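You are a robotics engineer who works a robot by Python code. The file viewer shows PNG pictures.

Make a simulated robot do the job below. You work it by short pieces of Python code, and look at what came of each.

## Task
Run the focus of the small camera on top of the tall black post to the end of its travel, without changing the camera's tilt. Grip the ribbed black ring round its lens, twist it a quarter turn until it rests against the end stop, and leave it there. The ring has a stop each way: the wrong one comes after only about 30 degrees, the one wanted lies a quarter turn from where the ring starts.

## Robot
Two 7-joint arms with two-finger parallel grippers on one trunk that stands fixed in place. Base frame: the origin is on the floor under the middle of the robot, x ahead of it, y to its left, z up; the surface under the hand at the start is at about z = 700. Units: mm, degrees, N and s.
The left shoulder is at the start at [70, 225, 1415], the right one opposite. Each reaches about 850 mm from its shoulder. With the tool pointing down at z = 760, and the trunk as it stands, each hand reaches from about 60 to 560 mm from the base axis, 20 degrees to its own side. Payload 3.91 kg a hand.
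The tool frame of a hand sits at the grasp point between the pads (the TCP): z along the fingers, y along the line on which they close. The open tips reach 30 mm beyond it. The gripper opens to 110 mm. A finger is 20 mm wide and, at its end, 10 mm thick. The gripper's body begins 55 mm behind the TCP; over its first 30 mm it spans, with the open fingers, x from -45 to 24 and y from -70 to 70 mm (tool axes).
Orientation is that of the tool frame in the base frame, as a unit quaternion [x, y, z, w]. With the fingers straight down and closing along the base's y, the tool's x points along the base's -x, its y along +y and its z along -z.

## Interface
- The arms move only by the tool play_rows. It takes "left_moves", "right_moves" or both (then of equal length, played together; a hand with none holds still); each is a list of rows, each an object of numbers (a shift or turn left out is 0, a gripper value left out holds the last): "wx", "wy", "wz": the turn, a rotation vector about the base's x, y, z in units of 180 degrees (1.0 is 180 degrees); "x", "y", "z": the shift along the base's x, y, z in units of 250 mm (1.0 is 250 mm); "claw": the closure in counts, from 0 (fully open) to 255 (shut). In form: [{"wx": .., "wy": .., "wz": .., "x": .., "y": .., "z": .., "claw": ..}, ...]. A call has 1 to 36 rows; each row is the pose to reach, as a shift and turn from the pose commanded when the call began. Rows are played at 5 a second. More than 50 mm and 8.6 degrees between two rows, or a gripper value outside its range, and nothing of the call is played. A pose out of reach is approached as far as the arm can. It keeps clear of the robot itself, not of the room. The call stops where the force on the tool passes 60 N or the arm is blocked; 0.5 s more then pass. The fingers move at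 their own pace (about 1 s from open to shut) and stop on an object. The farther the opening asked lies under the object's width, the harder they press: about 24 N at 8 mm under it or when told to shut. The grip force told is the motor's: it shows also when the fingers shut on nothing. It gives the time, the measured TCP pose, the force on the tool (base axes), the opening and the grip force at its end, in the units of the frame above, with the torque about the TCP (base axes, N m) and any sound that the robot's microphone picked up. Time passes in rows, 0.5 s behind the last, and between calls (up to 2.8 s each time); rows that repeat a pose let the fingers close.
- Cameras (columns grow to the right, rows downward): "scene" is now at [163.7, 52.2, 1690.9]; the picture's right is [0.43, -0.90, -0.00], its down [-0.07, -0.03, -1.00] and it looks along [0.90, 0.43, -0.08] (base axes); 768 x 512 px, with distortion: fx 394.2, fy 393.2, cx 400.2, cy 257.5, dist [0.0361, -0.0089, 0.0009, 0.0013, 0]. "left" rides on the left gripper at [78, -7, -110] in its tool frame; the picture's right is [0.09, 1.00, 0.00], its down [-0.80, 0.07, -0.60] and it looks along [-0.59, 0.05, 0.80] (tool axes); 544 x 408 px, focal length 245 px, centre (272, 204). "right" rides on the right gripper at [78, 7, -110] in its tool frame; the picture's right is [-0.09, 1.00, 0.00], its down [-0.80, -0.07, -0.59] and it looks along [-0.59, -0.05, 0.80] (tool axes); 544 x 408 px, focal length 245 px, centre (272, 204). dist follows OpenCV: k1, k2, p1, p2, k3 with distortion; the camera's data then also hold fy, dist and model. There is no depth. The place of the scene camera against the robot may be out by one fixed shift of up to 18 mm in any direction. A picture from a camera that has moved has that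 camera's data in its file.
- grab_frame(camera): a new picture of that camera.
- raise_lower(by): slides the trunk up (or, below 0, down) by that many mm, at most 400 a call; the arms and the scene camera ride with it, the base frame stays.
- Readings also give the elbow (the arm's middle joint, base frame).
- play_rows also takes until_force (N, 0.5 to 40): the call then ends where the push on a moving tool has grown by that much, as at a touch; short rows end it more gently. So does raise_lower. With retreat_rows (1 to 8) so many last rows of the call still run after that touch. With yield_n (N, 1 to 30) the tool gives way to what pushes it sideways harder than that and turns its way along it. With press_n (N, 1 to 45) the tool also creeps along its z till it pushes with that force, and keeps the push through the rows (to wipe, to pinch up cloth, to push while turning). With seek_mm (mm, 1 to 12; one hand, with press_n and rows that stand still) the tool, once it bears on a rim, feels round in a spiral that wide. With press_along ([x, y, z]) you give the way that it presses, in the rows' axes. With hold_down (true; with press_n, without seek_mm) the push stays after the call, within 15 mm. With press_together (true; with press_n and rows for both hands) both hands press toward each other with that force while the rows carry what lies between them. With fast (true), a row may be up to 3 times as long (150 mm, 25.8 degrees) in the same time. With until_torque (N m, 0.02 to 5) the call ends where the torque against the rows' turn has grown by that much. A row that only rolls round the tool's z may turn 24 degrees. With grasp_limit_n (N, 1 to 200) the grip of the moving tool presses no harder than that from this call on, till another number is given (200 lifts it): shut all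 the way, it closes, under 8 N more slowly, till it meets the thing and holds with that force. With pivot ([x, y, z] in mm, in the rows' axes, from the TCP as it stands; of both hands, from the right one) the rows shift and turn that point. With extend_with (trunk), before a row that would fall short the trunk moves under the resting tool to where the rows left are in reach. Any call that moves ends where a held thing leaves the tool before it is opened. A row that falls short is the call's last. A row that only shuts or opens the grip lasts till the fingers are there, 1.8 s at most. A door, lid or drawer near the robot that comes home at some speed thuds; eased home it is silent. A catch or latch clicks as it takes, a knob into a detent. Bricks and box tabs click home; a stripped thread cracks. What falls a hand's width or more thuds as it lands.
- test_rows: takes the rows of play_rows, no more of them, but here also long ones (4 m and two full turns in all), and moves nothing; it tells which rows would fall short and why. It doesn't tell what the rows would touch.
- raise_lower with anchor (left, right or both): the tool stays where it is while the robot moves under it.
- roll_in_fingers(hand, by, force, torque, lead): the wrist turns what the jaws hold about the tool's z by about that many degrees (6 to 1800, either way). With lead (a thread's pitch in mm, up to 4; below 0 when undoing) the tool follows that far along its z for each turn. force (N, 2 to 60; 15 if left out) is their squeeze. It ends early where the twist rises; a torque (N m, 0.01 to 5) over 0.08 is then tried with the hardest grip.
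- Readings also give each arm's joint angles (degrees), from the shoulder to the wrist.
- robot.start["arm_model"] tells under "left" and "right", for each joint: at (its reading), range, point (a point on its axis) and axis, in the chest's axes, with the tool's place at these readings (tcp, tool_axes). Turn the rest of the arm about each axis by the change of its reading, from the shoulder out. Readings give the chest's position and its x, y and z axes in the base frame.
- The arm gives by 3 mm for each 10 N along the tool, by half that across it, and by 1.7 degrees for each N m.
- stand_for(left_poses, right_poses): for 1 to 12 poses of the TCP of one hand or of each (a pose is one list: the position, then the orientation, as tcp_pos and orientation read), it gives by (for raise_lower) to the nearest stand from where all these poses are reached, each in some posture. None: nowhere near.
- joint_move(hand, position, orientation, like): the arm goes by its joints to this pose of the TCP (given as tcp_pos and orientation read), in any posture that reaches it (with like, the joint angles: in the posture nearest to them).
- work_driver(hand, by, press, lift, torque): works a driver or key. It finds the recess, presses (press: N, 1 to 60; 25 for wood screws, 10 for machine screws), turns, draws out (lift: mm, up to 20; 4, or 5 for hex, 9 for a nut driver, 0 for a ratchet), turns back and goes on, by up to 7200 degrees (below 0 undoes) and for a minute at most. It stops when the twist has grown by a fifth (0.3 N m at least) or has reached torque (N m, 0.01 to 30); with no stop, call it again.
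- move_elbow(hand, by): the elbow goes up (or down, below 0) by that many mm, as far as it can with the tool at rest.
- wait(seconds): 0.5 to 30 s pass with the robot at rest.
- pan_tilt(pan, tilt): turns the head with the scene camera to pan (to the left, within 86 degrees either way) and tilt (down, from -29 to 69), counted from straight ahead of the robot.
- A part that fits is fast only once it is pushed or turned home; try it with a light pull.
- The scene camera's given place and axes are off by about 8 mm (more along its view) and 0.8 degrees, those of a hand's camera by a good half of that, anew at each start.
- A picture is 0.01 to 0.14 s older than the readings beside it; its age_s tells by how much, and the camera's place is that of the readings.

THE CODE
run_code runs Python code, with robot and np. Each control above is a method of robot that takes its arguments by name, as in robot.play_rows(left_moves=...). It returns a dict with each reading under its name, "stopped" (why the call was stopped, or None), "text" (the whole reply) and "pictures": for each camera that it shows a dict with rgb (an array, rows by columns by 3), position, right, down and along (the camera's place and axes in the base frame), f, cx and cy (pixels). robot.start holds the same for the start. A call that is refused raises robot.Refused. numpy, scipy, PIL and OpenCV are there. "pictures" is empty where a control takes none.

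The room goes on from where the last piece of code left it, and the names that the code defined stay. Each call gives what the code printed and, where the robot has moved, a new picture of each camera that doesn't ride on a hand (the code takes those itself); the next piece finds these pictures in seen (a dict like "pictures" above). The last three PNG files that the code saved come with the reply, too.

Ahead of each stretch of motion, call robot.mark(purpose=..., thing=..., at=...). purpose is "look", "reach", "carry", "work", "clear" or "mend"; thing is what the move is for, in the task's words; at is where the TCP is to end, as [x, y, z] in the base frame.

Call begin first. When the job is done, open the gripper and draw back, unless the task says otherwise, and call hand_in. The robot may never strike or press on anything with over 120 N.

Request:
begin()

```text
The code runs in /workdir/runs/start0.
t: 0.0
left_tcp_pos: [429.2, 225.2, 1411.1]
left_orientation: [0.0, 1.0, 0.001, -0.001]
left_wrist_force: [1.1, 0.3, 0.5]
left_torque: [-0.01, 0.01, -0.01]
left_opening: 109.8
left_gripper_force: 0.1
left_joint angles: [-18.8, 146.3, 44.0, 105.2, -82.4, 52.5, 140.8]
left_elbow: [165.7, 383.0, 1655.5]
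right_tcp_pos: [428.8, -225.2, 1413.1]
right_orientation: [0.001, 1.0, 0.0, -0.001]
right_wrist_force: [0.1, 0.2, 1.2]
right_torque: [-0.05, -0.05, -0.01]
right_opening: 110.1
right_gripper_force: 0.1
right_joint angles: [-18.9, 146.3, 44.3, 104.9, -83.0, 52.6, 140.4]
right_elbow: [164.1, -379.1, 1654.3]
trunk travel left (down, up): [-910.0, 30.0]
chest position: [5.3, 0.3, 1415.3]
chest axes: [[1.0, 0.0, -0.0033], [0.0, 1.0, 0.0], [0.0033, 0.0, 1.0]]
head pan, tilt: [25.7, 4.1]
at 0 s; pictures: scene
```

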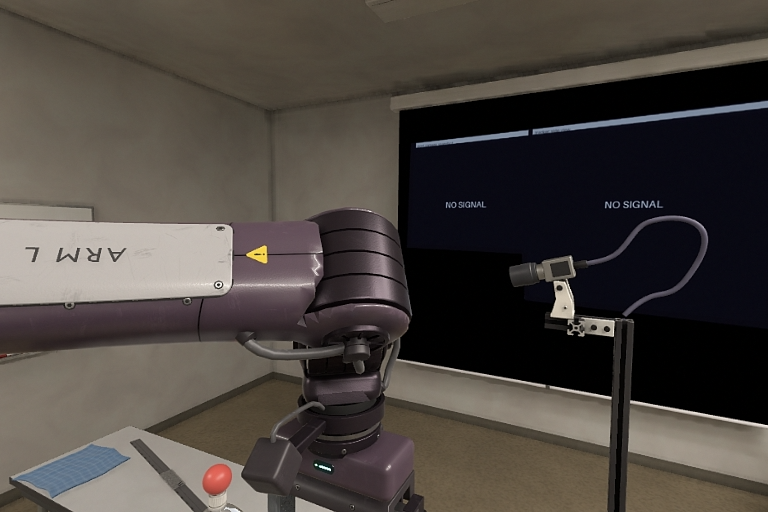

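```python
from PIL import Image
import json
print(robot.start.keys())
print(robot.start['arm_model'])
for k in ['scene','left','right']:
    r=robot.grab_frame(camera=k)
    p=r['pictures'][k]
    print(k,{a:b for a,b in p.items() if a!='rgb'})
    if k=='scene':
        s0=p
        Image.fromarray(p['rgb']).crop((490,200,730,360)).resize((1440,960),Image.LANCZOS).save('s0c.png')
    else:
        Image.fromarray(p['rgb']).resize((1088,816)).save(k+'0.png')
```

```text
dict_keys(['stopped', 'text', 't', 'left_tcp_pos', 'left_orientation', 'left_wrist_force', 'left_torque', 'left_opening', 'left_gripper_force', 'left_joint angles', 'left_elbow', 'right_tcp_pos', 'right_orientation', 'right_wrist_force', 'right_torque', 'right_opening', 'right_gripper_force', 'right_joint angles', 'right_elbow', 'trunk travel left (down, up)', 'chest position', 'chest axes', 'head pan, tilt', 'pictures', 'arm_model'])
{'left': {'at': [-18.82, 146.28, 43.95, 105.19, -82.45, 52.5, 140.83], 'range': [[-66.0, 170.0], [-23.0, 147.0], [-147.0, 147.0], [2.0, 144.0], [-84.0, 84.0], [-115.0, 115.0], [-172.0, 172.0]], 'point': [[65.3, 155.0, 0.4], [65.3, 225.0, 0.4], [89.2, 274.9, 71.4], [161.1, 380.0, 239.6], [372.1, 187.4, 233.8], [418.5, 225.0, 188.4], [418.8, 225.0, 133.4]], 'axis': [[0.0, -1.0, 0.0], [0.9476, 0.0, -0.3194], [-0.2656, -0.5551, -0.7882], [0.5301, 0.5988, -0.6004], [-0.4674, -0.3845, -0.7961], [-0.6317, 0.7752, -0.0035], [-0.0057, -0.0001, 1.0]], 'slides': [False, False, False, False, False, False, False], 'tcp': [419.5, 225.0, -1.6], 'tool_axes': [[-1.0, -0.0001, -0.0057], [-0.0001, 1.0, 0.0001], [0.0057, 0.0001, -1.0]]}, 'right': {'at': [-18.92, 146.28, 44.26, 104.88, -83.02, 52.55, 140.42], 'range': [[-66.0, 170.0], [-23.0, 147.0], [-147.0, 147.0], [2.0, 144.0], [-84.0, 84.0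], [-115.0, 115.0], [-172.0, 172.0]], 'point': [[65.3, -155.0, 0.4], [65.3, -225.0, 0.4], [89.3, -275.0, 71.3], [161.4, -380.0, 239.5], [372.3, -187.2, 235.5], [418.4, -225.1, 190.1], [418.7, -225.1, 135.1]], 'axis': [[0.0, -1.0, 0.0], [-0.9471, 0.0, 0.321], [0.267, -0.5552, 0.7877], [-0.5333, 0.5957, 0.6006], [0.4642, -0.3875, 0.7965], [0.6371, 0.7708, 0.0036], [0.0056, 0.0001, -1.0]], 'slides': [False, False, False, False, False, False, False], 'tcp': [419.5, -225.1, 0.1], 'tool_axes': [[-1.0, -0.0001, -0.0056], [-0.0001, 1.0, 0.0001], [0.0056, 0.0001, -1.0]]}}
scene {'position': array([ 163.7,   52.2, 1690.9]), 'right': array([ 0.4341, -0.9008, -0.0014]), 'down': array([-0.0685, -0.0314, -0.9972]), 'along': array([ 0.8982,  0.433 , -0.0753]), 'f': 394.2, 'cx': 400.2, 'cy': 257.5, 'fy': 393.2, 'dist': array([ 0.0361, -0.0089,  0.0009,  0.0013,  0.    ]), 'model': 'radial', 'age_s': 0.043}
left {'position': array([ 350.4,  218.6, 1520.2]), 'right': array([-8.650e-02,  9.962e-01,  3.000e-04]), 'down': array([0.8016, 0.0694, 0.5939]), 'along': array([ 0.5917,  0.0515, -0.8046]), 'f': 245.2, 'cx': 272.0, 'cy': 204.0, 'age_s': 0.024}
right {'position': array([ 351.1, -217.9, 1521.5]), 'right': array([ 8.86e-02,  9.96e-01, -3.00e-04]), 'down': array([ 0.8026, -0.0712,  0.5922]), 'along': array([ 0.5899, -0.0528, -0.8058]), 'f': 245.2, 'cx': 272.0, 'cy': 204.0, 'age_s': 0.023}
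at 0 s; pictures: s0c.png, left0.png, right0.png
```

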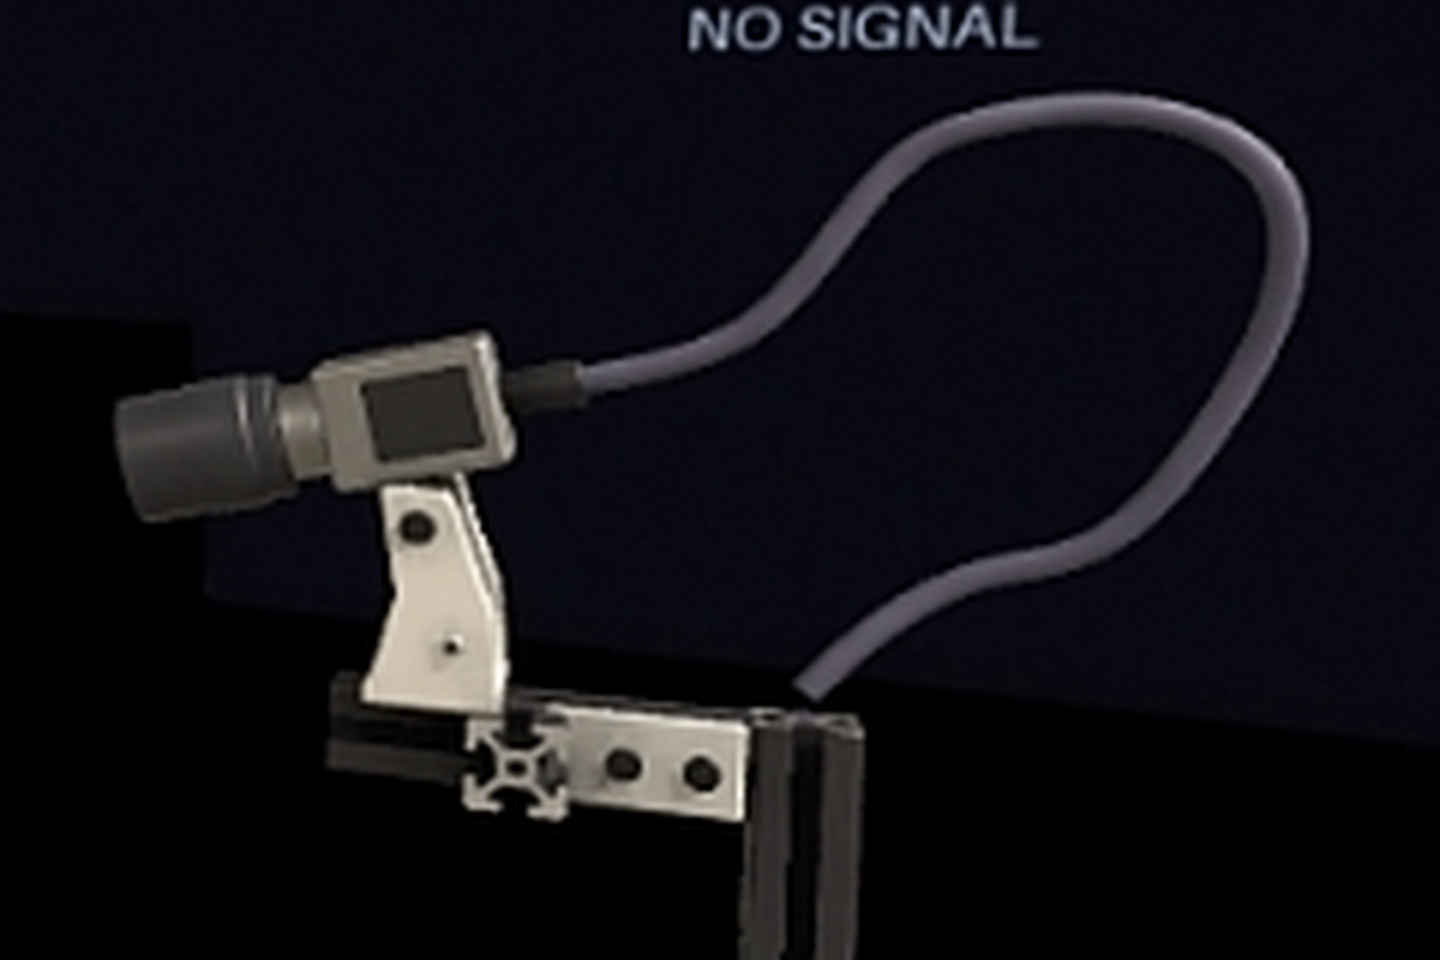

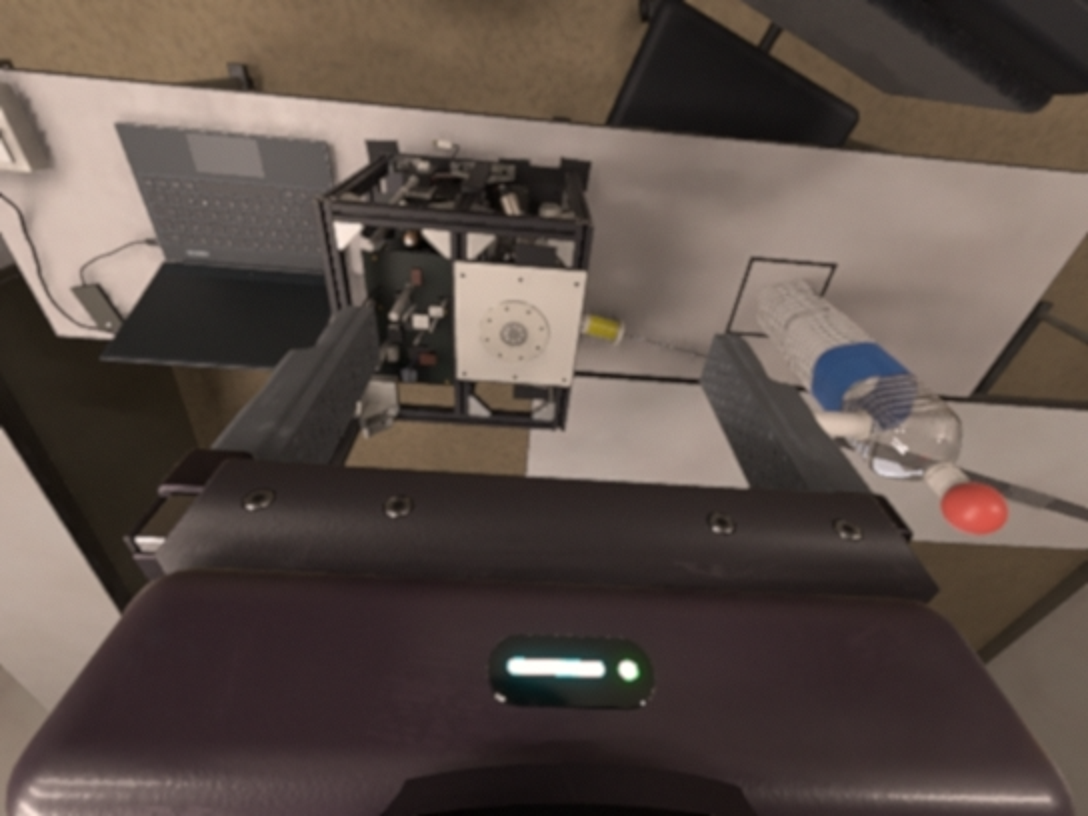

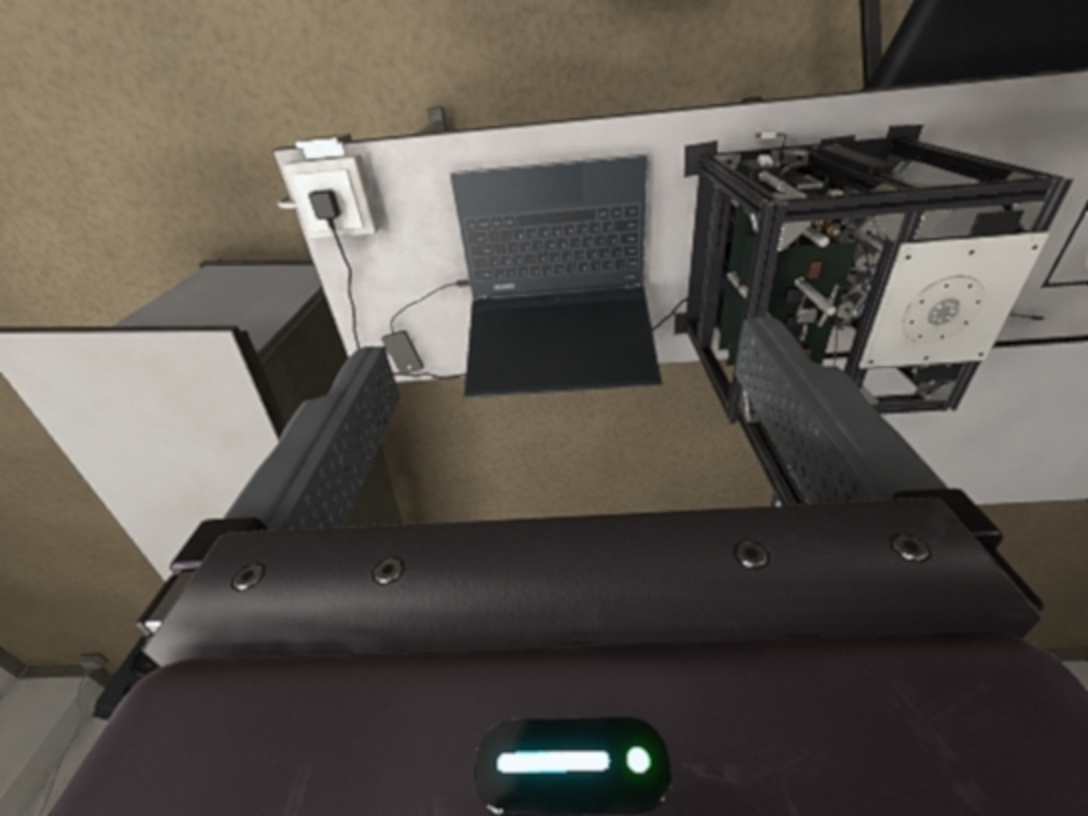

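```python
import cv2
def avg(cam,n=8):
    ims=[]
    for i in range(n):
        p=robot.grab_frame(camera=cam)['pictures'][cam]; ims.append(p['rgb'].astype(np.float32))
    p=dict(p); p['f32']=np.mean(ims,0); p['rgb']=np.clip(p['f32']+.5,0,255).astype(np.uint8); return p
def crop(p,box,s,name,gamma=1.0,grid=False):
    x0,y0,x1,y1=box
    a=p.get('f32',p['rgb'].astype(np.float32))[y0:y1,x0:x1]
    a=cv2.resize(a,None,fx=s,fy=s,interpolation=cv2.INTER_CUBIC)
    a=(np.clip(a/255,0,1)**gamma*255).astype(np.uint8)
    if name: Image.fromarray(a).save(name)
    return a
s0=avg('scene'); l0=avg('left',4); r0=avg('right',4)
robot.mark(purpose='look',thing='small camera on the tall black post',at=list(robot.start['left_tcp_pos']))
r=robot.pan_tilt(pan=-15,tilt=18)
print(r['text'])
s1=avg('scene'); print({a:b for a,b in s1.items() if a not in('rgb','f32')})
crop(s0,(500,240,640,350),10,'a.png',0.6)
```

```text
t: 1.5
left_tcp_pos: [429.2, 224.9, 1411.0]
left_orientation: [0.0, 1.0, 0.001, -0.001]
left_wrist_force: [0.6, -0.1, 0.6]
left_torque: [0.0, 0.01, 0.0]
left_opening: 109.8
left_gripper_force: 0.0
left_joint angles: [-18.9, 146.3, 44.0, 105.2, -82.4, 52.5, 140.8]
left_elbow: [165.7, 383.0, 1655.5]
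right_tcp_pos: [428.8, -225.6, 1413.1]
right_orientation: [0.001, 1.0, 0.0, -0.001]
right_wrist_force: [0.4, 0.1, 0.4]
right_torque: [0.03, 0.01, -0.01]
right_opening: 110.1
right_gripper_force: 0.0
right_joint angles: [-18.9, 146.3, 44.2, 104.8, -83.1, 52.6, 140.3]
right_elbow: [164.1, -379.1, 1654.3]
trunk travel left (down, up): [-910.0, 30.0]
chest position: [5.3, 0.3, 1415.3]
chest axes: [[1.0, 0.0, -0.0033], [0.0, 1.0, 0.0], [0.0033, 0.0, 1.0]]
head pan, tilt: [-15.0, 18.1]
{'position': array([ 171.8,  -31.1, 1661.5]), 'right': array([-2.587e-01, -9.660e-01,  9.000e-04]), 'down': array([-0.3031,  0.0803, -0.9496]), 'along': array([ 0.9172, -0.2459, -0.3136]), 'f': 394.2, 'cx': 400.2, 'cy': 257.5, 'fy': 393.2, 'dist': array([ 0.0361, -0.0089,  0.0009,  0.0013,  0.    ]), 'model': 'radial', 'age_s': 0.019}
at 1 s; pictures: scene, a.png
```

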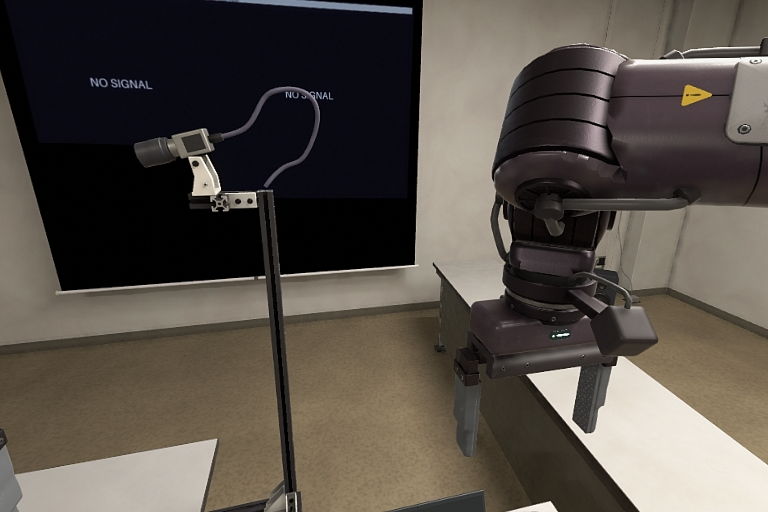

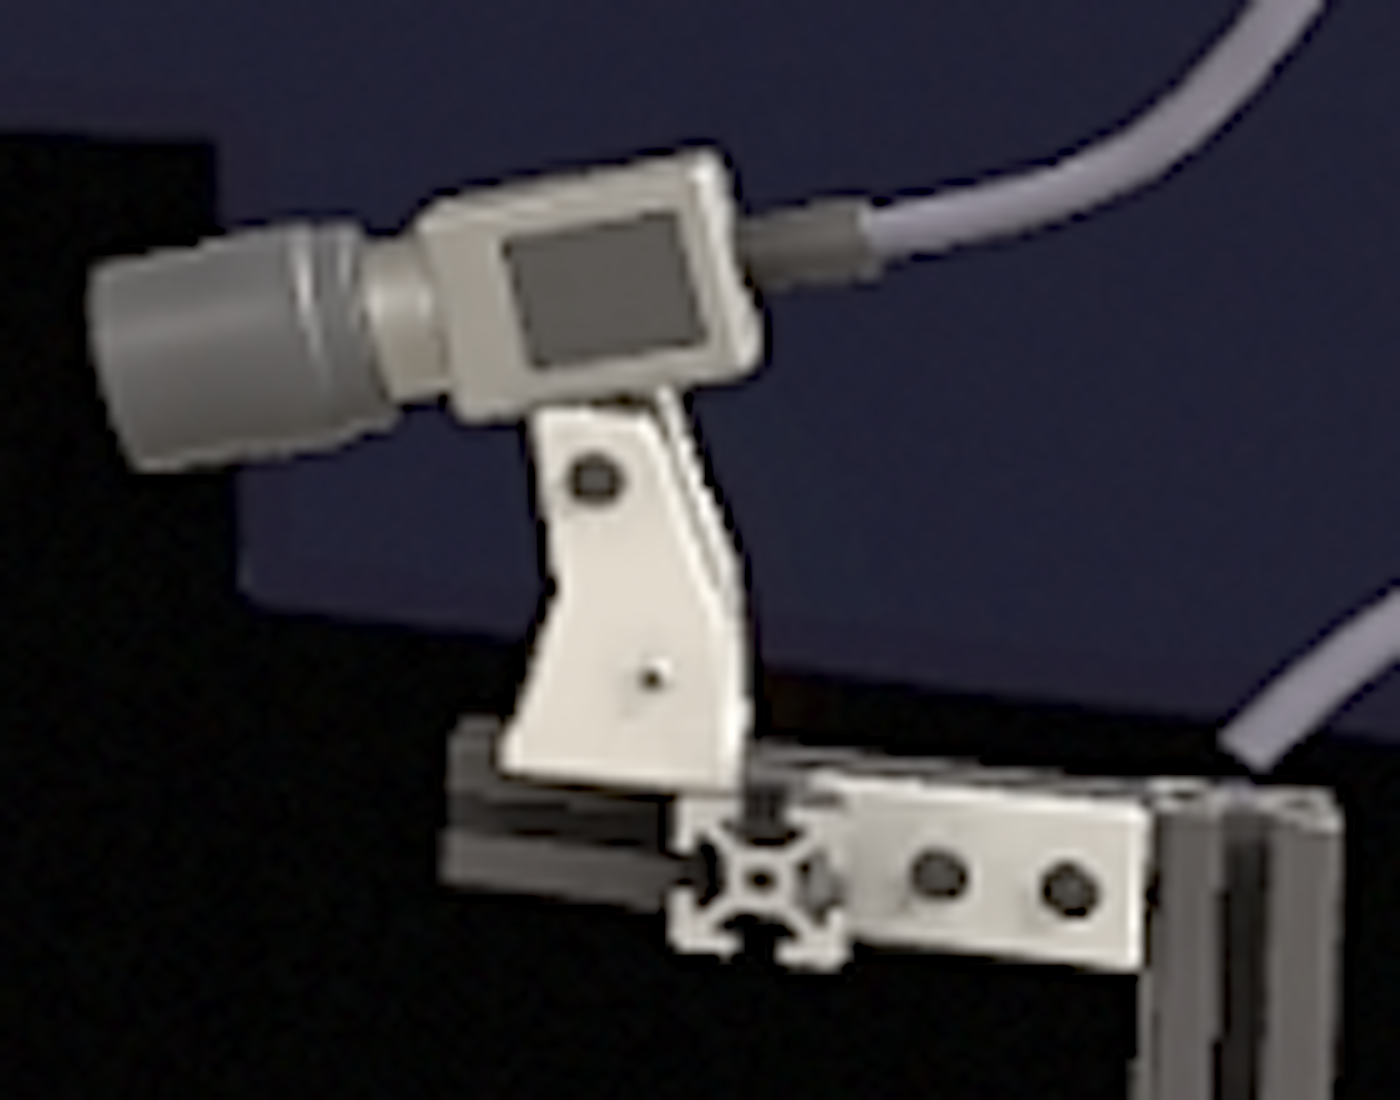

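```python
crop(s1,(130,115,280,225),10,'a.png',0.6)
crop(s1,(230,400,340,512),8,'b.png',0.6)
```

```text
at 1 s; pictures: a.png, b.png
```

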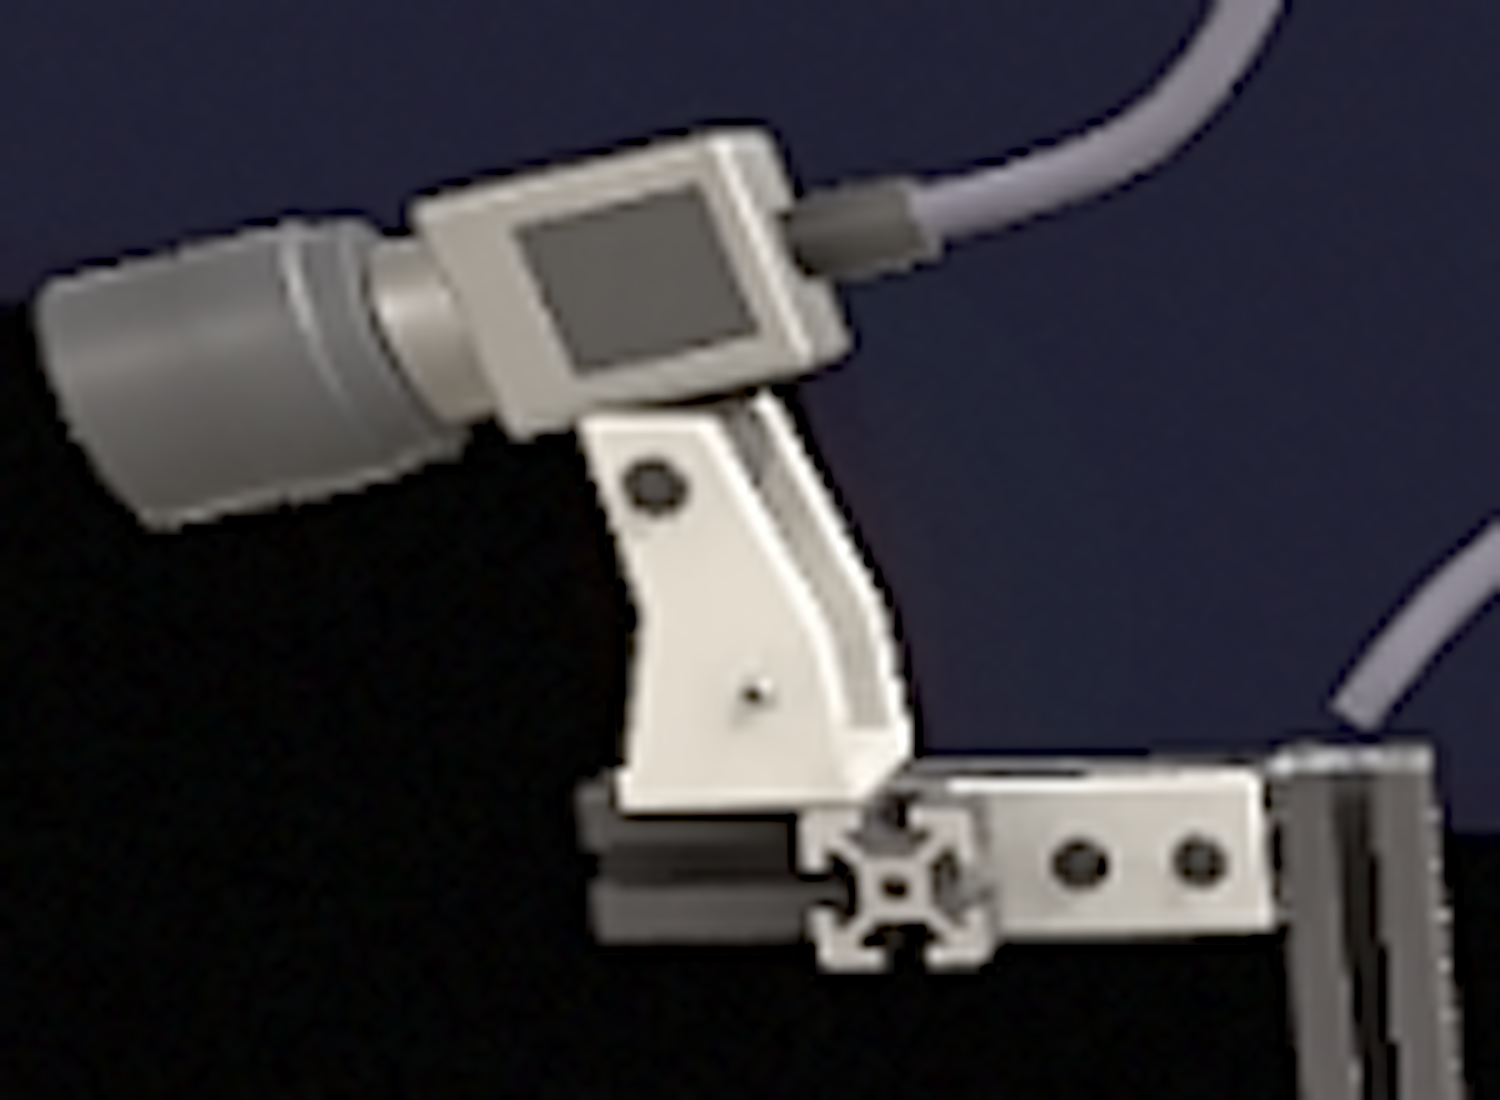

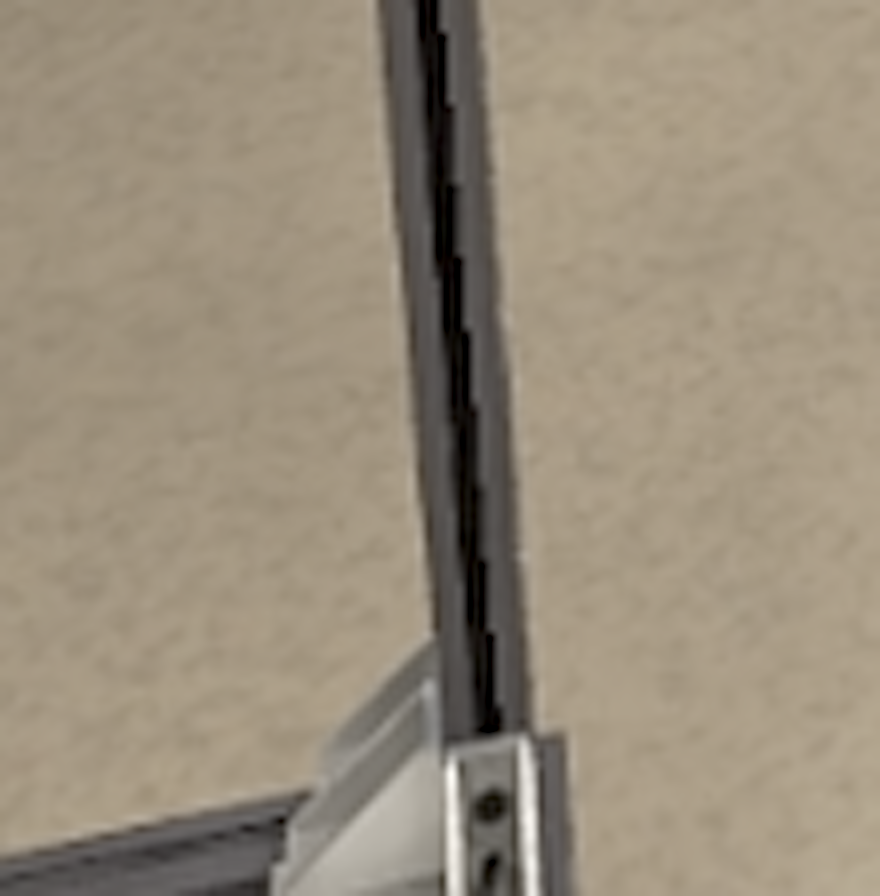

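```python
from scipy.spatial.transform import Rotation as R, Slerp
from scipy.optimize import least_squares
np.set_printoptions(precision=3,suppress=True)
def Rm(p): return np.stack([p['right'],p['down'],p['along']],1)
# pixel coords: edge-based (pixel i spans i..i+1)
def ray(p,uv):
    K=np.array([[p['f'],0,p['cx']],[0,p.get('fy',p['f']),p['cy']],[0,0,1]])
    d=np.array(p.get('dist',np.zeros(5)),float)
    n=cv2.undistortPoints(np.array([[uv]],float),K,d)[0,0]
    v=Rm(p)@np.array([n[0],n[1],1]); return v/np.linalg.norm(v)
def proj(p,X):
    X=np.atleast_2d(X); c=(X-p['position'])@Rm(p)
    K=np.array([[p['f'],0,p['cx']],[0,p.get('fy',p['f']),p['cy']],[0,0,1]])
    d=np.array(p.get('dist',np.zeros(5)),float)
    return cv2.projectPoints(c.astype(float),np.zeros(3),np.zeros(3),K,d)[0][:,0]
def tri(obs):
    A=np.zeros((3,3));b=np.zeros(3)
    for p,uv in obs:
        v=ray(p,uv);M=np.eye(3)-np.outer(v,v);A+=M;b+=M@p['position']
    X=np.linalg.solve(A,b)
    return X,[np.round(proj(p,X)[0]-uv,2) for p,uv in obs]
a0=lambda x,y:np.array([500+x/10,240+y/10]); a1=lambda x,y:np.array([130+x/10,115+y/10])
M={'pivot':((595,478),(656,487)),'hole':((651,679),(753,694)),'ext':((760,879),(896,887)),'b1':((939,874),(1080,864)),'b2':((1070,890),(1199,861)),
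'lTL':((500,241),(514,233)),'lTR':((677,208),(700,181)),'lBR':((708,342),(762,332)),'lBL':((534,371),(582,377)),
'cable':((1245,752),(1355,718)),'plug':((872,232),(925,217)),'frontT':((92,268),(38,287)),'frontB':((140,470),(160,530)),
'plateTR':((1148,800),(1260,768)),'plateBR':((1138,970),(1275,929)),'brBL':((502,771),(620,810))}
T={}
for k,(u,v) in M.items():
    T[k],e=tri([(s0,a0(*u)),(s1,a1(*v))]); print(k,T[k],e)
def onz(p,uv,z):
    v=ray(p,uv); return p['position']+v*(z-p['position'][2])/v[2]
# rig top plate
for (u,v) in [((456,262),(900,243)),((586,271),(1047,233)),((571,386),(984,359)),((456,380),(860,368))]:
    print(tri([(l0,np.array(u)/2),(r0,np.array(v)/2)]))
for p,a,b in [(l0,(20,70),(1080,172)),(r0,(280,150),(1080,71))]:
    A=onz(p,np.array(a)/2,700);B=onz(p,np.array(b)/2,700);print(A,B,np.degrees(np.arctan2(*(B-A)[:2])))
print('red',tri([(l0,np.array((974,508))/2),(s0,np.array((217,479)))]))
```

```text
pivot [ 737.608   87.827 1612.834] [array([ 1.37, -2.64]), array([-1.03,  3.  ])]
hole [ 734.665   80.009 1586.708] [array([ 1.46, -2.79]), array([-1.1 ,  3.09])]
ext [ 732.868   66.201 1561.381] [array([ 1.43, -2.76]), array([-1.05,  2.97])]
b1 [ 746.745   45.2   1561.22 ] [array([ 1.4 , -2.68]), array([-0.98,  2.8 ])]
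b2 [ 745.943   29.975 1561.082] [array([ 1.46, -2.75]), array([-0.99,  2.81])]
lTL [ 749.775  101.637 1643.432] [array([ 1.28, -2.5 ]), array([-0.96,  2.93])]
lTR [ 746.346   78.966 1649.479] [array([ 1.51, -2.83]), array([-1.1 ,  3.23])]
lBR [ 748.058   74.794 1631.089] [array([ 1.46, -2.74]), array([-1.06,  3.08])]
lBL [ 749.135   96.676 1625.693] [array([ 1.36, -2.62]), array([-1.03,  3.02])]
cable [ 769.75     9.301 1576.706] [array([ 1.45, -2.65]), array([-0.94,  2.66])]
plug [ 764.163   55.698 1645.236] [array([ 1.32, -2.49]), array([-0.91,  2.74])]
frontT [ 760.484  158.6   1636.405] [array([ 1.23, -2.46]), array([-1.04,  3.08])]
frontB [ 763.39   151.651 1606.198] [array([ 1.24, -2.44]), array([-1.05,  2.98])]
plateTR [ 751.794   21.219 1572.705] [array([ 1.45, -2.69]), array([-0.96,  2.74])]
plateBR [ 751.082   21.71  1550.214] [array([ 1.48, -2.77]), array([-0.99,  2.8 ])]
brBL [ 737.738   98.447 1571.779] [array([ 1.48, -2.82]), array([-1.16,  3.19])]
(array([ 547.331,  140.36 , 1001.956]), [array([-0.06,  1.05]), array([ 0.07, -1.07])])
(array([ 544.568,  280.435, 1010.059]), [array([-0.29,  2.14]), array([ 0.42, -2.29])])
(array([ 694.893,  282.362, 1008.637]), [array([-0.2 ,  1.79]), array([-0.07, -1.87])])
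(array([ 696.719,  138.211, 1008.39 ]), [array([-0.11,  1.22]), array([-0.09, -1.23])])
[ 439.318 -497.936  700.   ] [ 434.216 1051.481  700.   ] -0.1886551014008403
[ 439.305 -623.449  700.   ] [442.655 516.686 700.   ] 0.16832550368694676
red (array([ 877.512,  946.455, 1002.205]), [array([2.42, 2.94]), array([-0.03,  4.3 ])])
at 1 s; pictures: none, as the robot has not moved
```

```python
crop(s0,(380,60,768,440),4,'a.png',0.6)
crop(s1,(0,0,440,310),3.5,'b.png',0.6)
crop(s1,(430,280,670,480),6,'c.png',0.7)
```

```text
at 1 s; pictures: a.png, b.png, c.png
```

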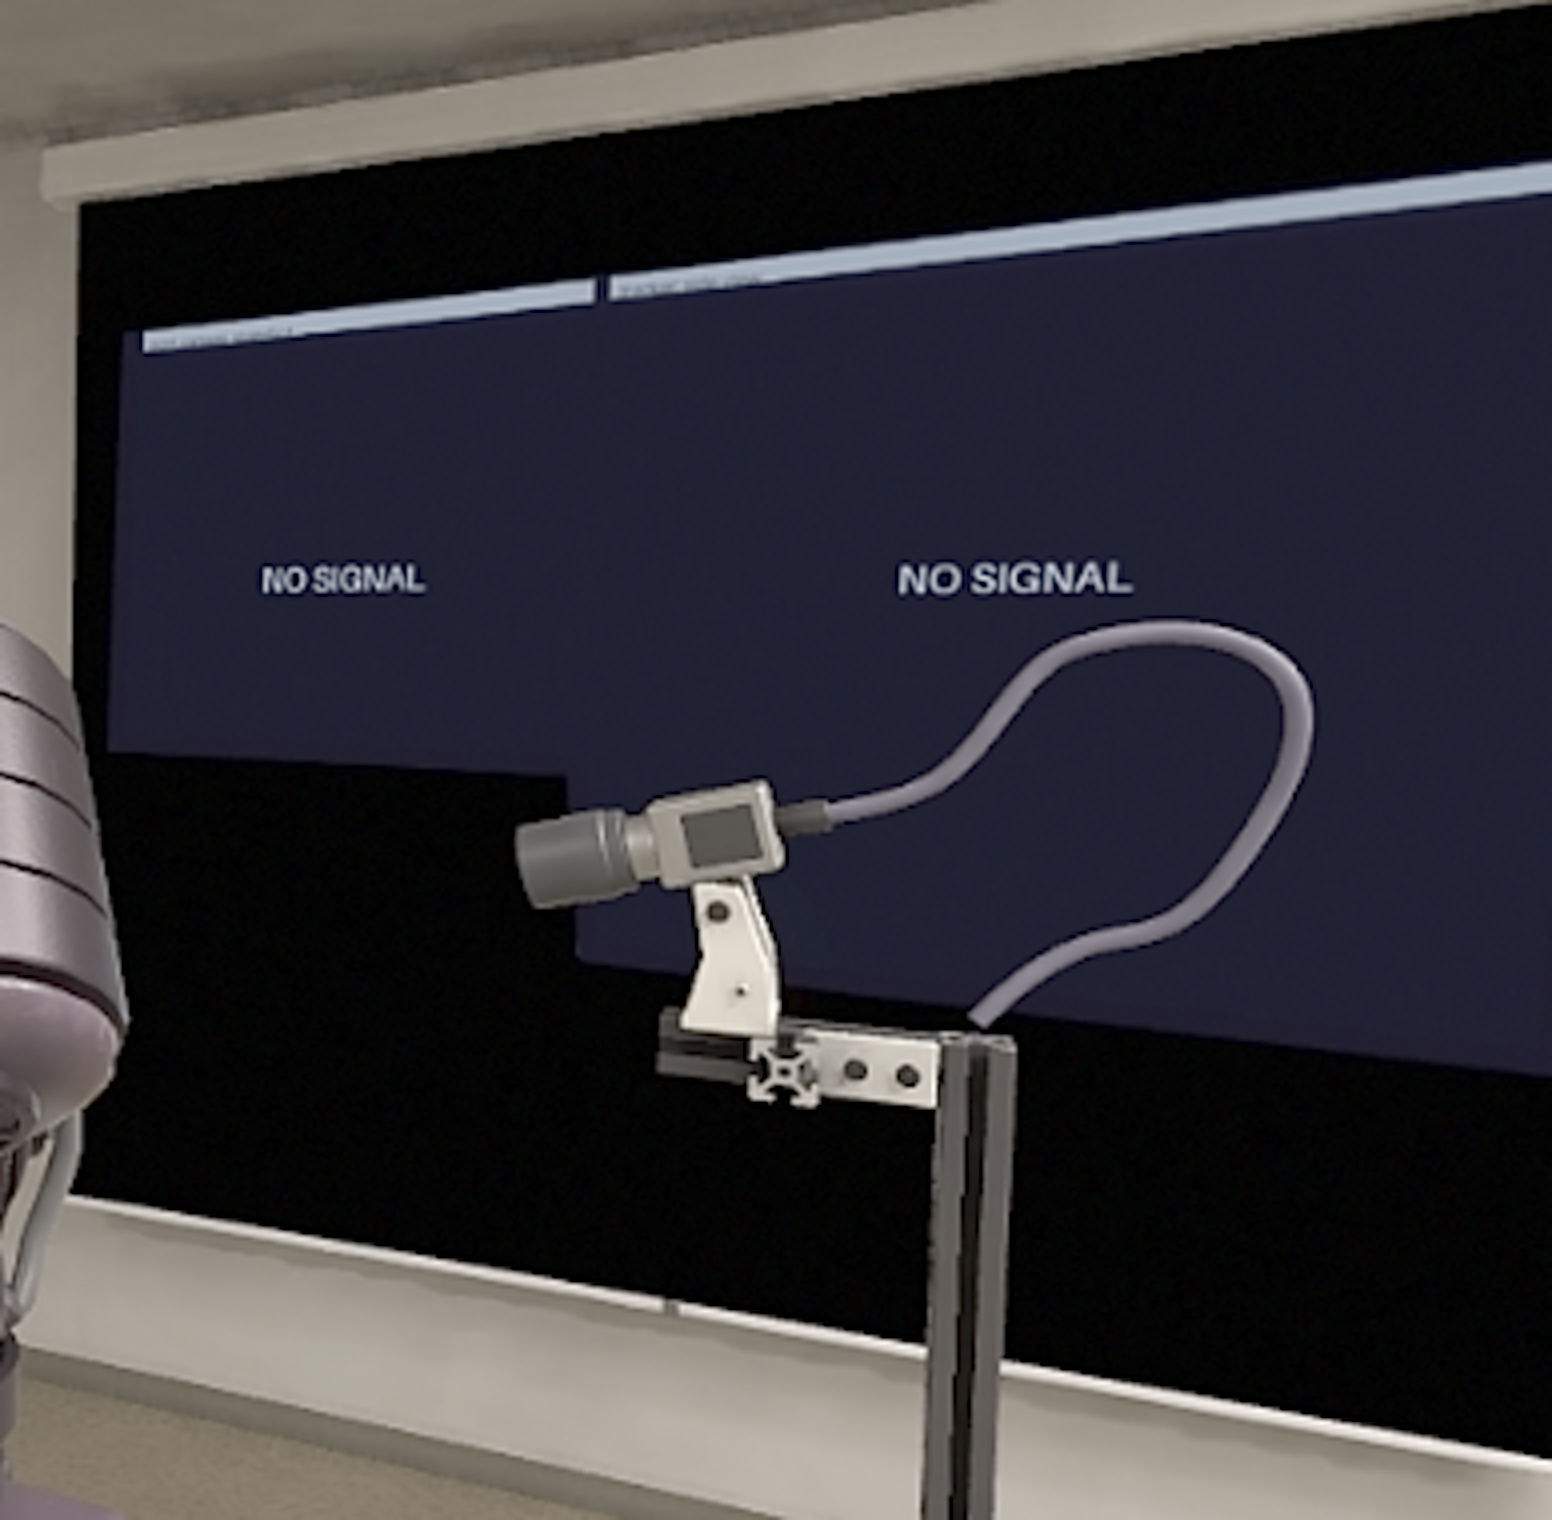

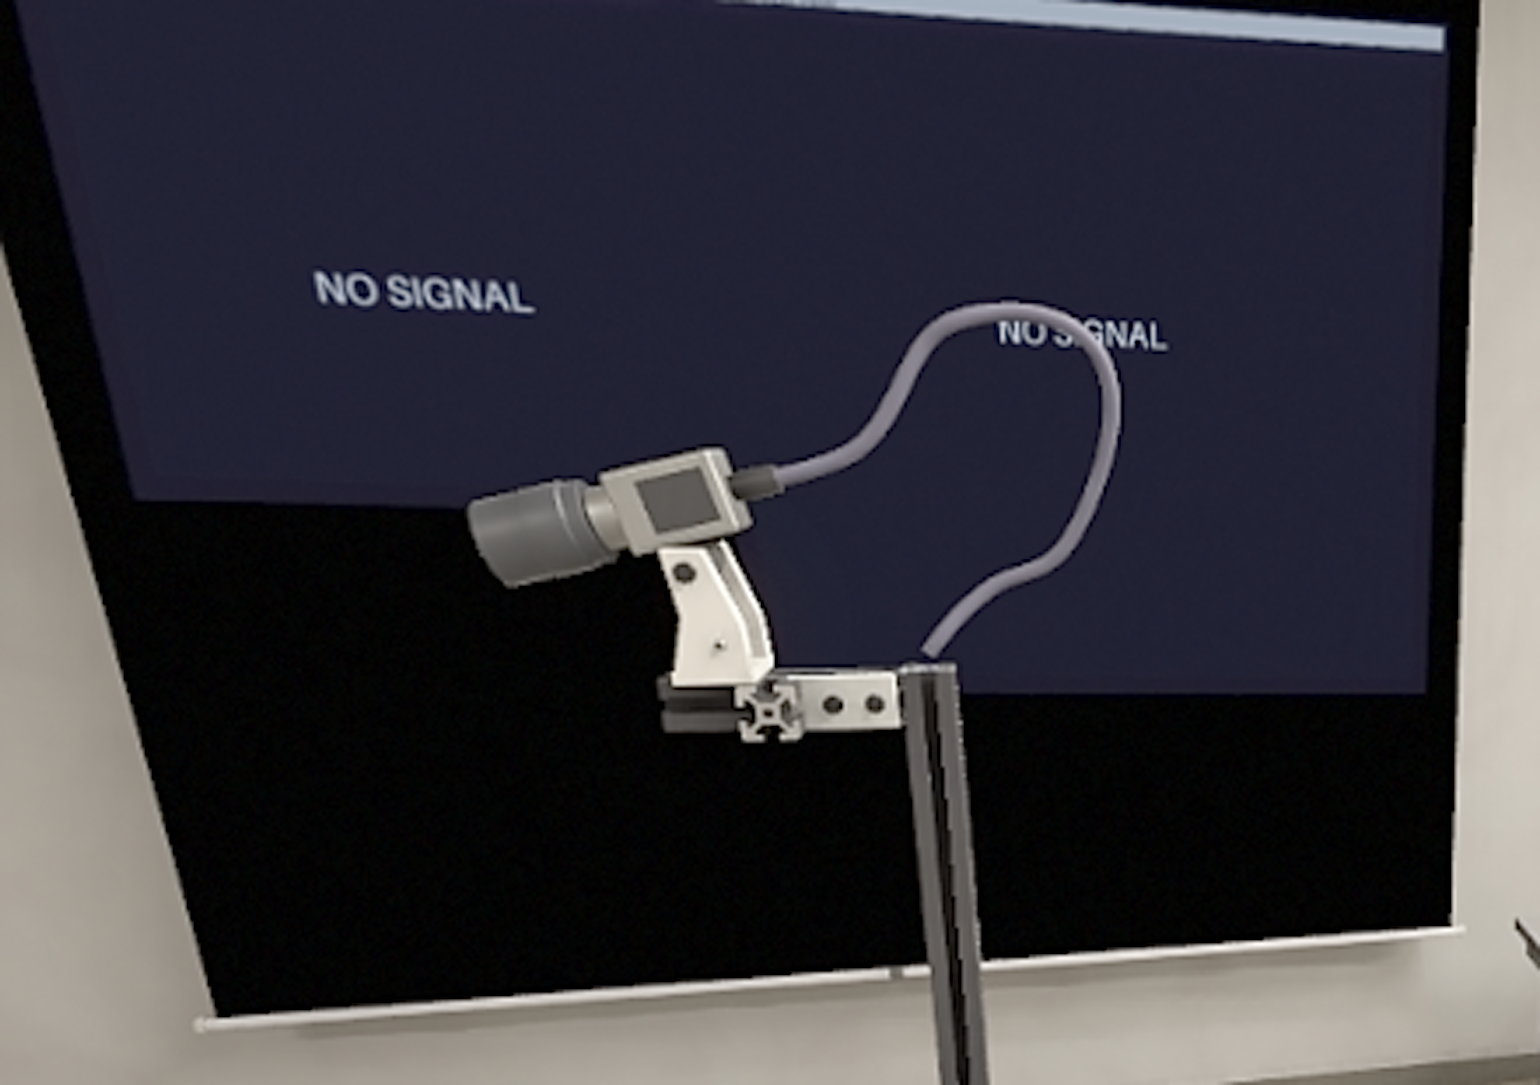

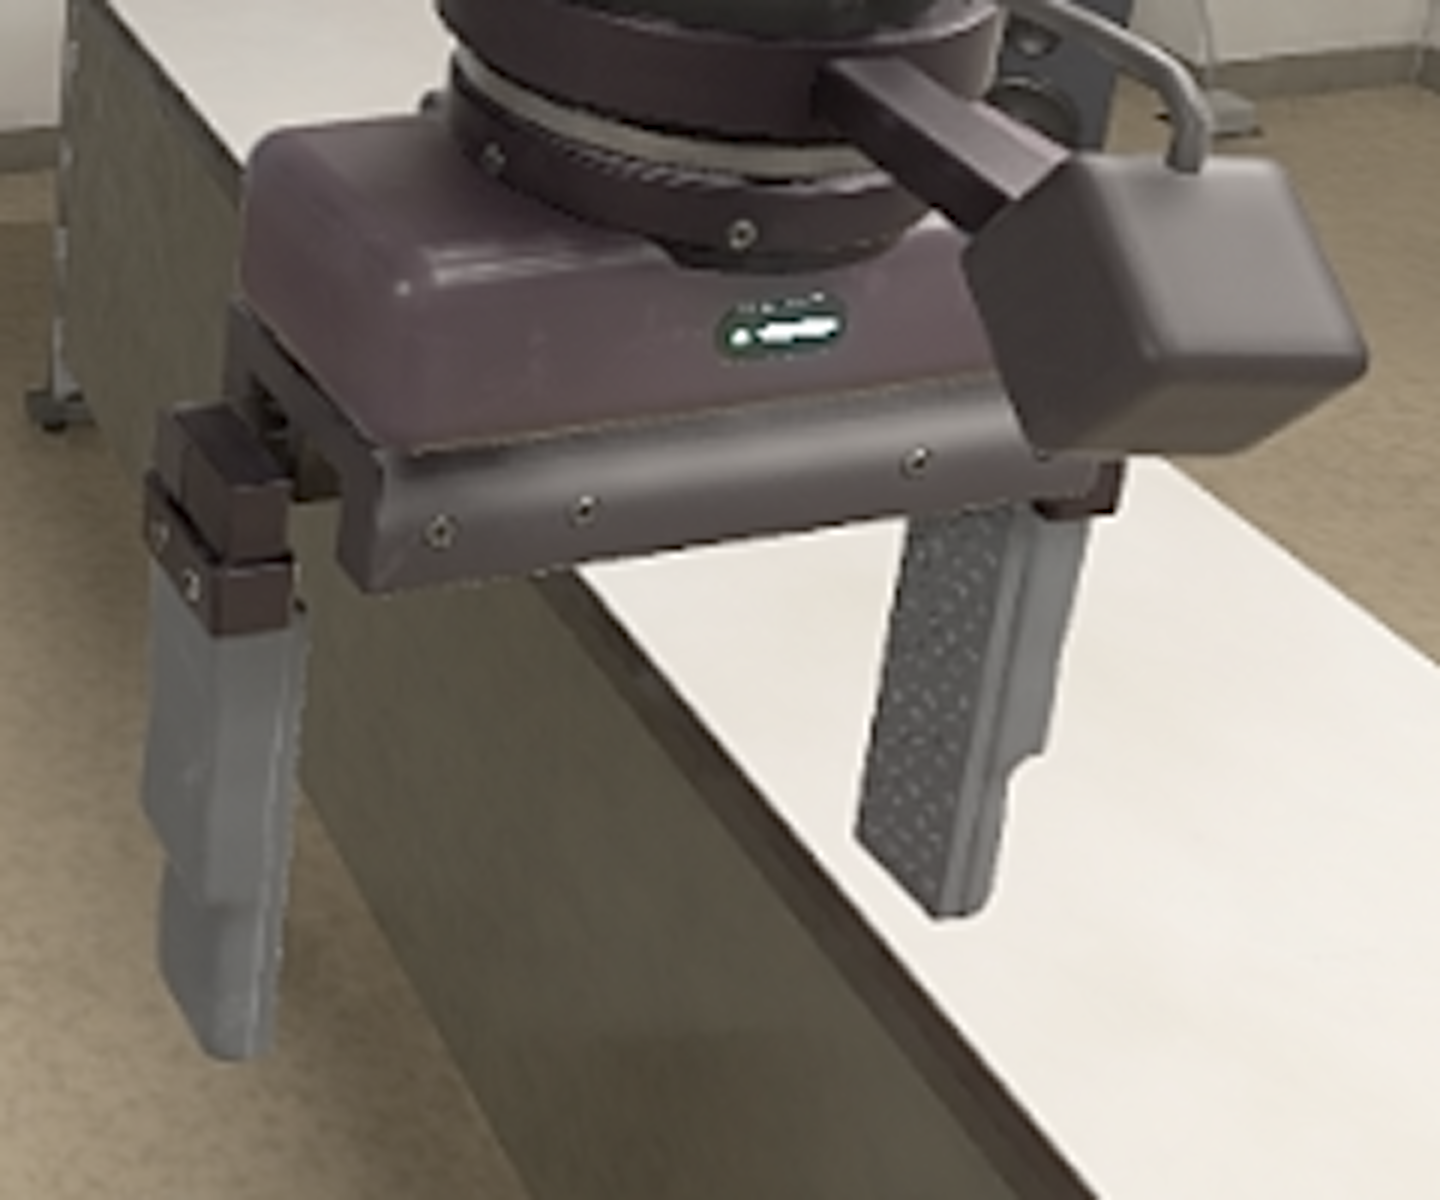

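```python
b0=lambda x,y:np.array([380+x/4,60+y/4]); b1=lambda x,y:np.array([x/3.5,y/3.5]); c1=lambda x,y:np.array([430+x/6,280+y/6])
F={'O1':(b0(296,580),b1(363,290)),'L1':(b0(426,593),b1(535,314)),'O2':(b0(945,579),b1(1033,332)),'L2':(b0(1134,594),b1(1168,350)),'c':(b0(107,751),b1(135,499)),'h':(b0(671,1306),b1(896,972))}
N={k:(a0(*u),a1(*v)) for k,(u,v) in M.items()}
Rr=R.from_quat(r['right_orientation']);Pr=np.array(r['right_tcp_pos'])
known=[(Pr+Rr.apply([10,-55,30]),c1(937,921)),(Pr+Rr.apply([-10,-55,30]),c1(854,838)),(Pr+Rr.apply([10,55,30]),c1(270,1057)),(Pr+Rr.apply([-10,65,30]),c1(161,972))]
for X,uv in known: print(proj(s1,X),uv)
def corr(p,e):
    q=dict(p);A=Rm(p);B=A@R.from_rotvec(np.radians(e[:3])).as_matrix()
    q['right'],q['down'],q['along']=B.T; q['position']=p['position']+A@e[3:6]+(e[6:9] if len(e)>6 else 0); return q
def res(e,ret=False):
    q0,q1=corr(s0,e),corr(s1,e);out=[];P={}
    for k,(u,v) in {**F,**N}.items():
        X,_=tri([(q0,u),(q1,v)]);P[k]=X
        out+=list((proj(q0,X)[0]-u)/.3)+list((proj(q1,X)[0]-v)/.3)
    for X,uv in known: out+=list((proj(q1,X)[0]-uv)/.7)
    # verticals
    for q,a,b in [(q0,b0(79,205),b0(72,680)),(q1,b1(0,240),b1(217,1015)),(q1,b1(1479,0),b1(1452,925))]:
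        n=np.cross(ray(q,a),ray(q,b));n/=np.linalg.norm(n);out.append(np.degrees(n[2])/.15)
    out+=list(e[:3]/.6)+list(e[3:6]/[5,5,8])+list(e[6:9]/8)
    return P if ret else np.array(out)
sol=least_squares(res,np.zeros(9),diff_step=None,x_scale=[1,1,1,10,10,10,10,10,10]);es=sol.x;print(es,sol.cost);print(res(es)[-20:])
T=res(es,True)
for k,v in T.items():print(k,v)
```

```text
[[589.29  438.173]] [586.167 433.5  ]
[[574.869 423.276]] [572.333 419.667]
[[481.181 461.249]] [475.    456.167]
[[461.296 446.26 ]] [456.833 442.   ]
[ 0.076  0.291 -0.84   2.336  3.235  3.827  1.613  0.347 -6.898] 10.463143458591507
[ 0.217  1.505 -0.753 -0.179  1.528  0.137 -1.133 -1.383  0.424 -0.363
 -0.744  0.127  0.485 -1.401  0.467  0.647  0.478  0.202  0.043 -0.862]
O1 [3318.638 1065.805 1878.764]
L1 [3227.982  774.965 1845.238]
O2 [3290.161  -95.842 1859.108]
L2 [3265.362 -361.556 1831.265]
c [3355.318 1504.515 1509.232]
h [3234.591  287.664  522.945]
pivot [ 762.331   87.035 1600.2  ]
hole [ 760.413   78.698 1573.111]
ext [ 759.079   64.066 1546.959]
b1 [ 773.663   42.264 1547.09 ]
b2 [ 773.234   26.48  1547.084]
lTL [ 773.755  101.571 1631.744]
lTR [ 771.405   78.406 1638.256]
lBR [ 773.39    73.833 1619.277]
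lBL [ 773.993   96.316 1613.423]
cable [ 797.928    5.19  1563.665]
plug [ 789.283   54.191 1634.276]
frontT [ 784.539  160.154 1623.71 ]
frontB [ 788.31   152.7   1592.564]
plateTR [ 779.097   17.544 1559.326]
plateBR [ 779.073   17.733 1535.827]
brBL [ 763.944   97.618 1557.326]
at 1 s; pictures: none, as the robot has not moved
```

```python
crop(l0,(150,60,310,240),7,'a.png',0.6)
crop(r0,(330,50,544,270),6,'b.png',0.6)
crop(s1,(190,470,330,512),10,'c.png',0.6)
```

```text
at 1 s; pictures: a.png, b.png, c.png
```

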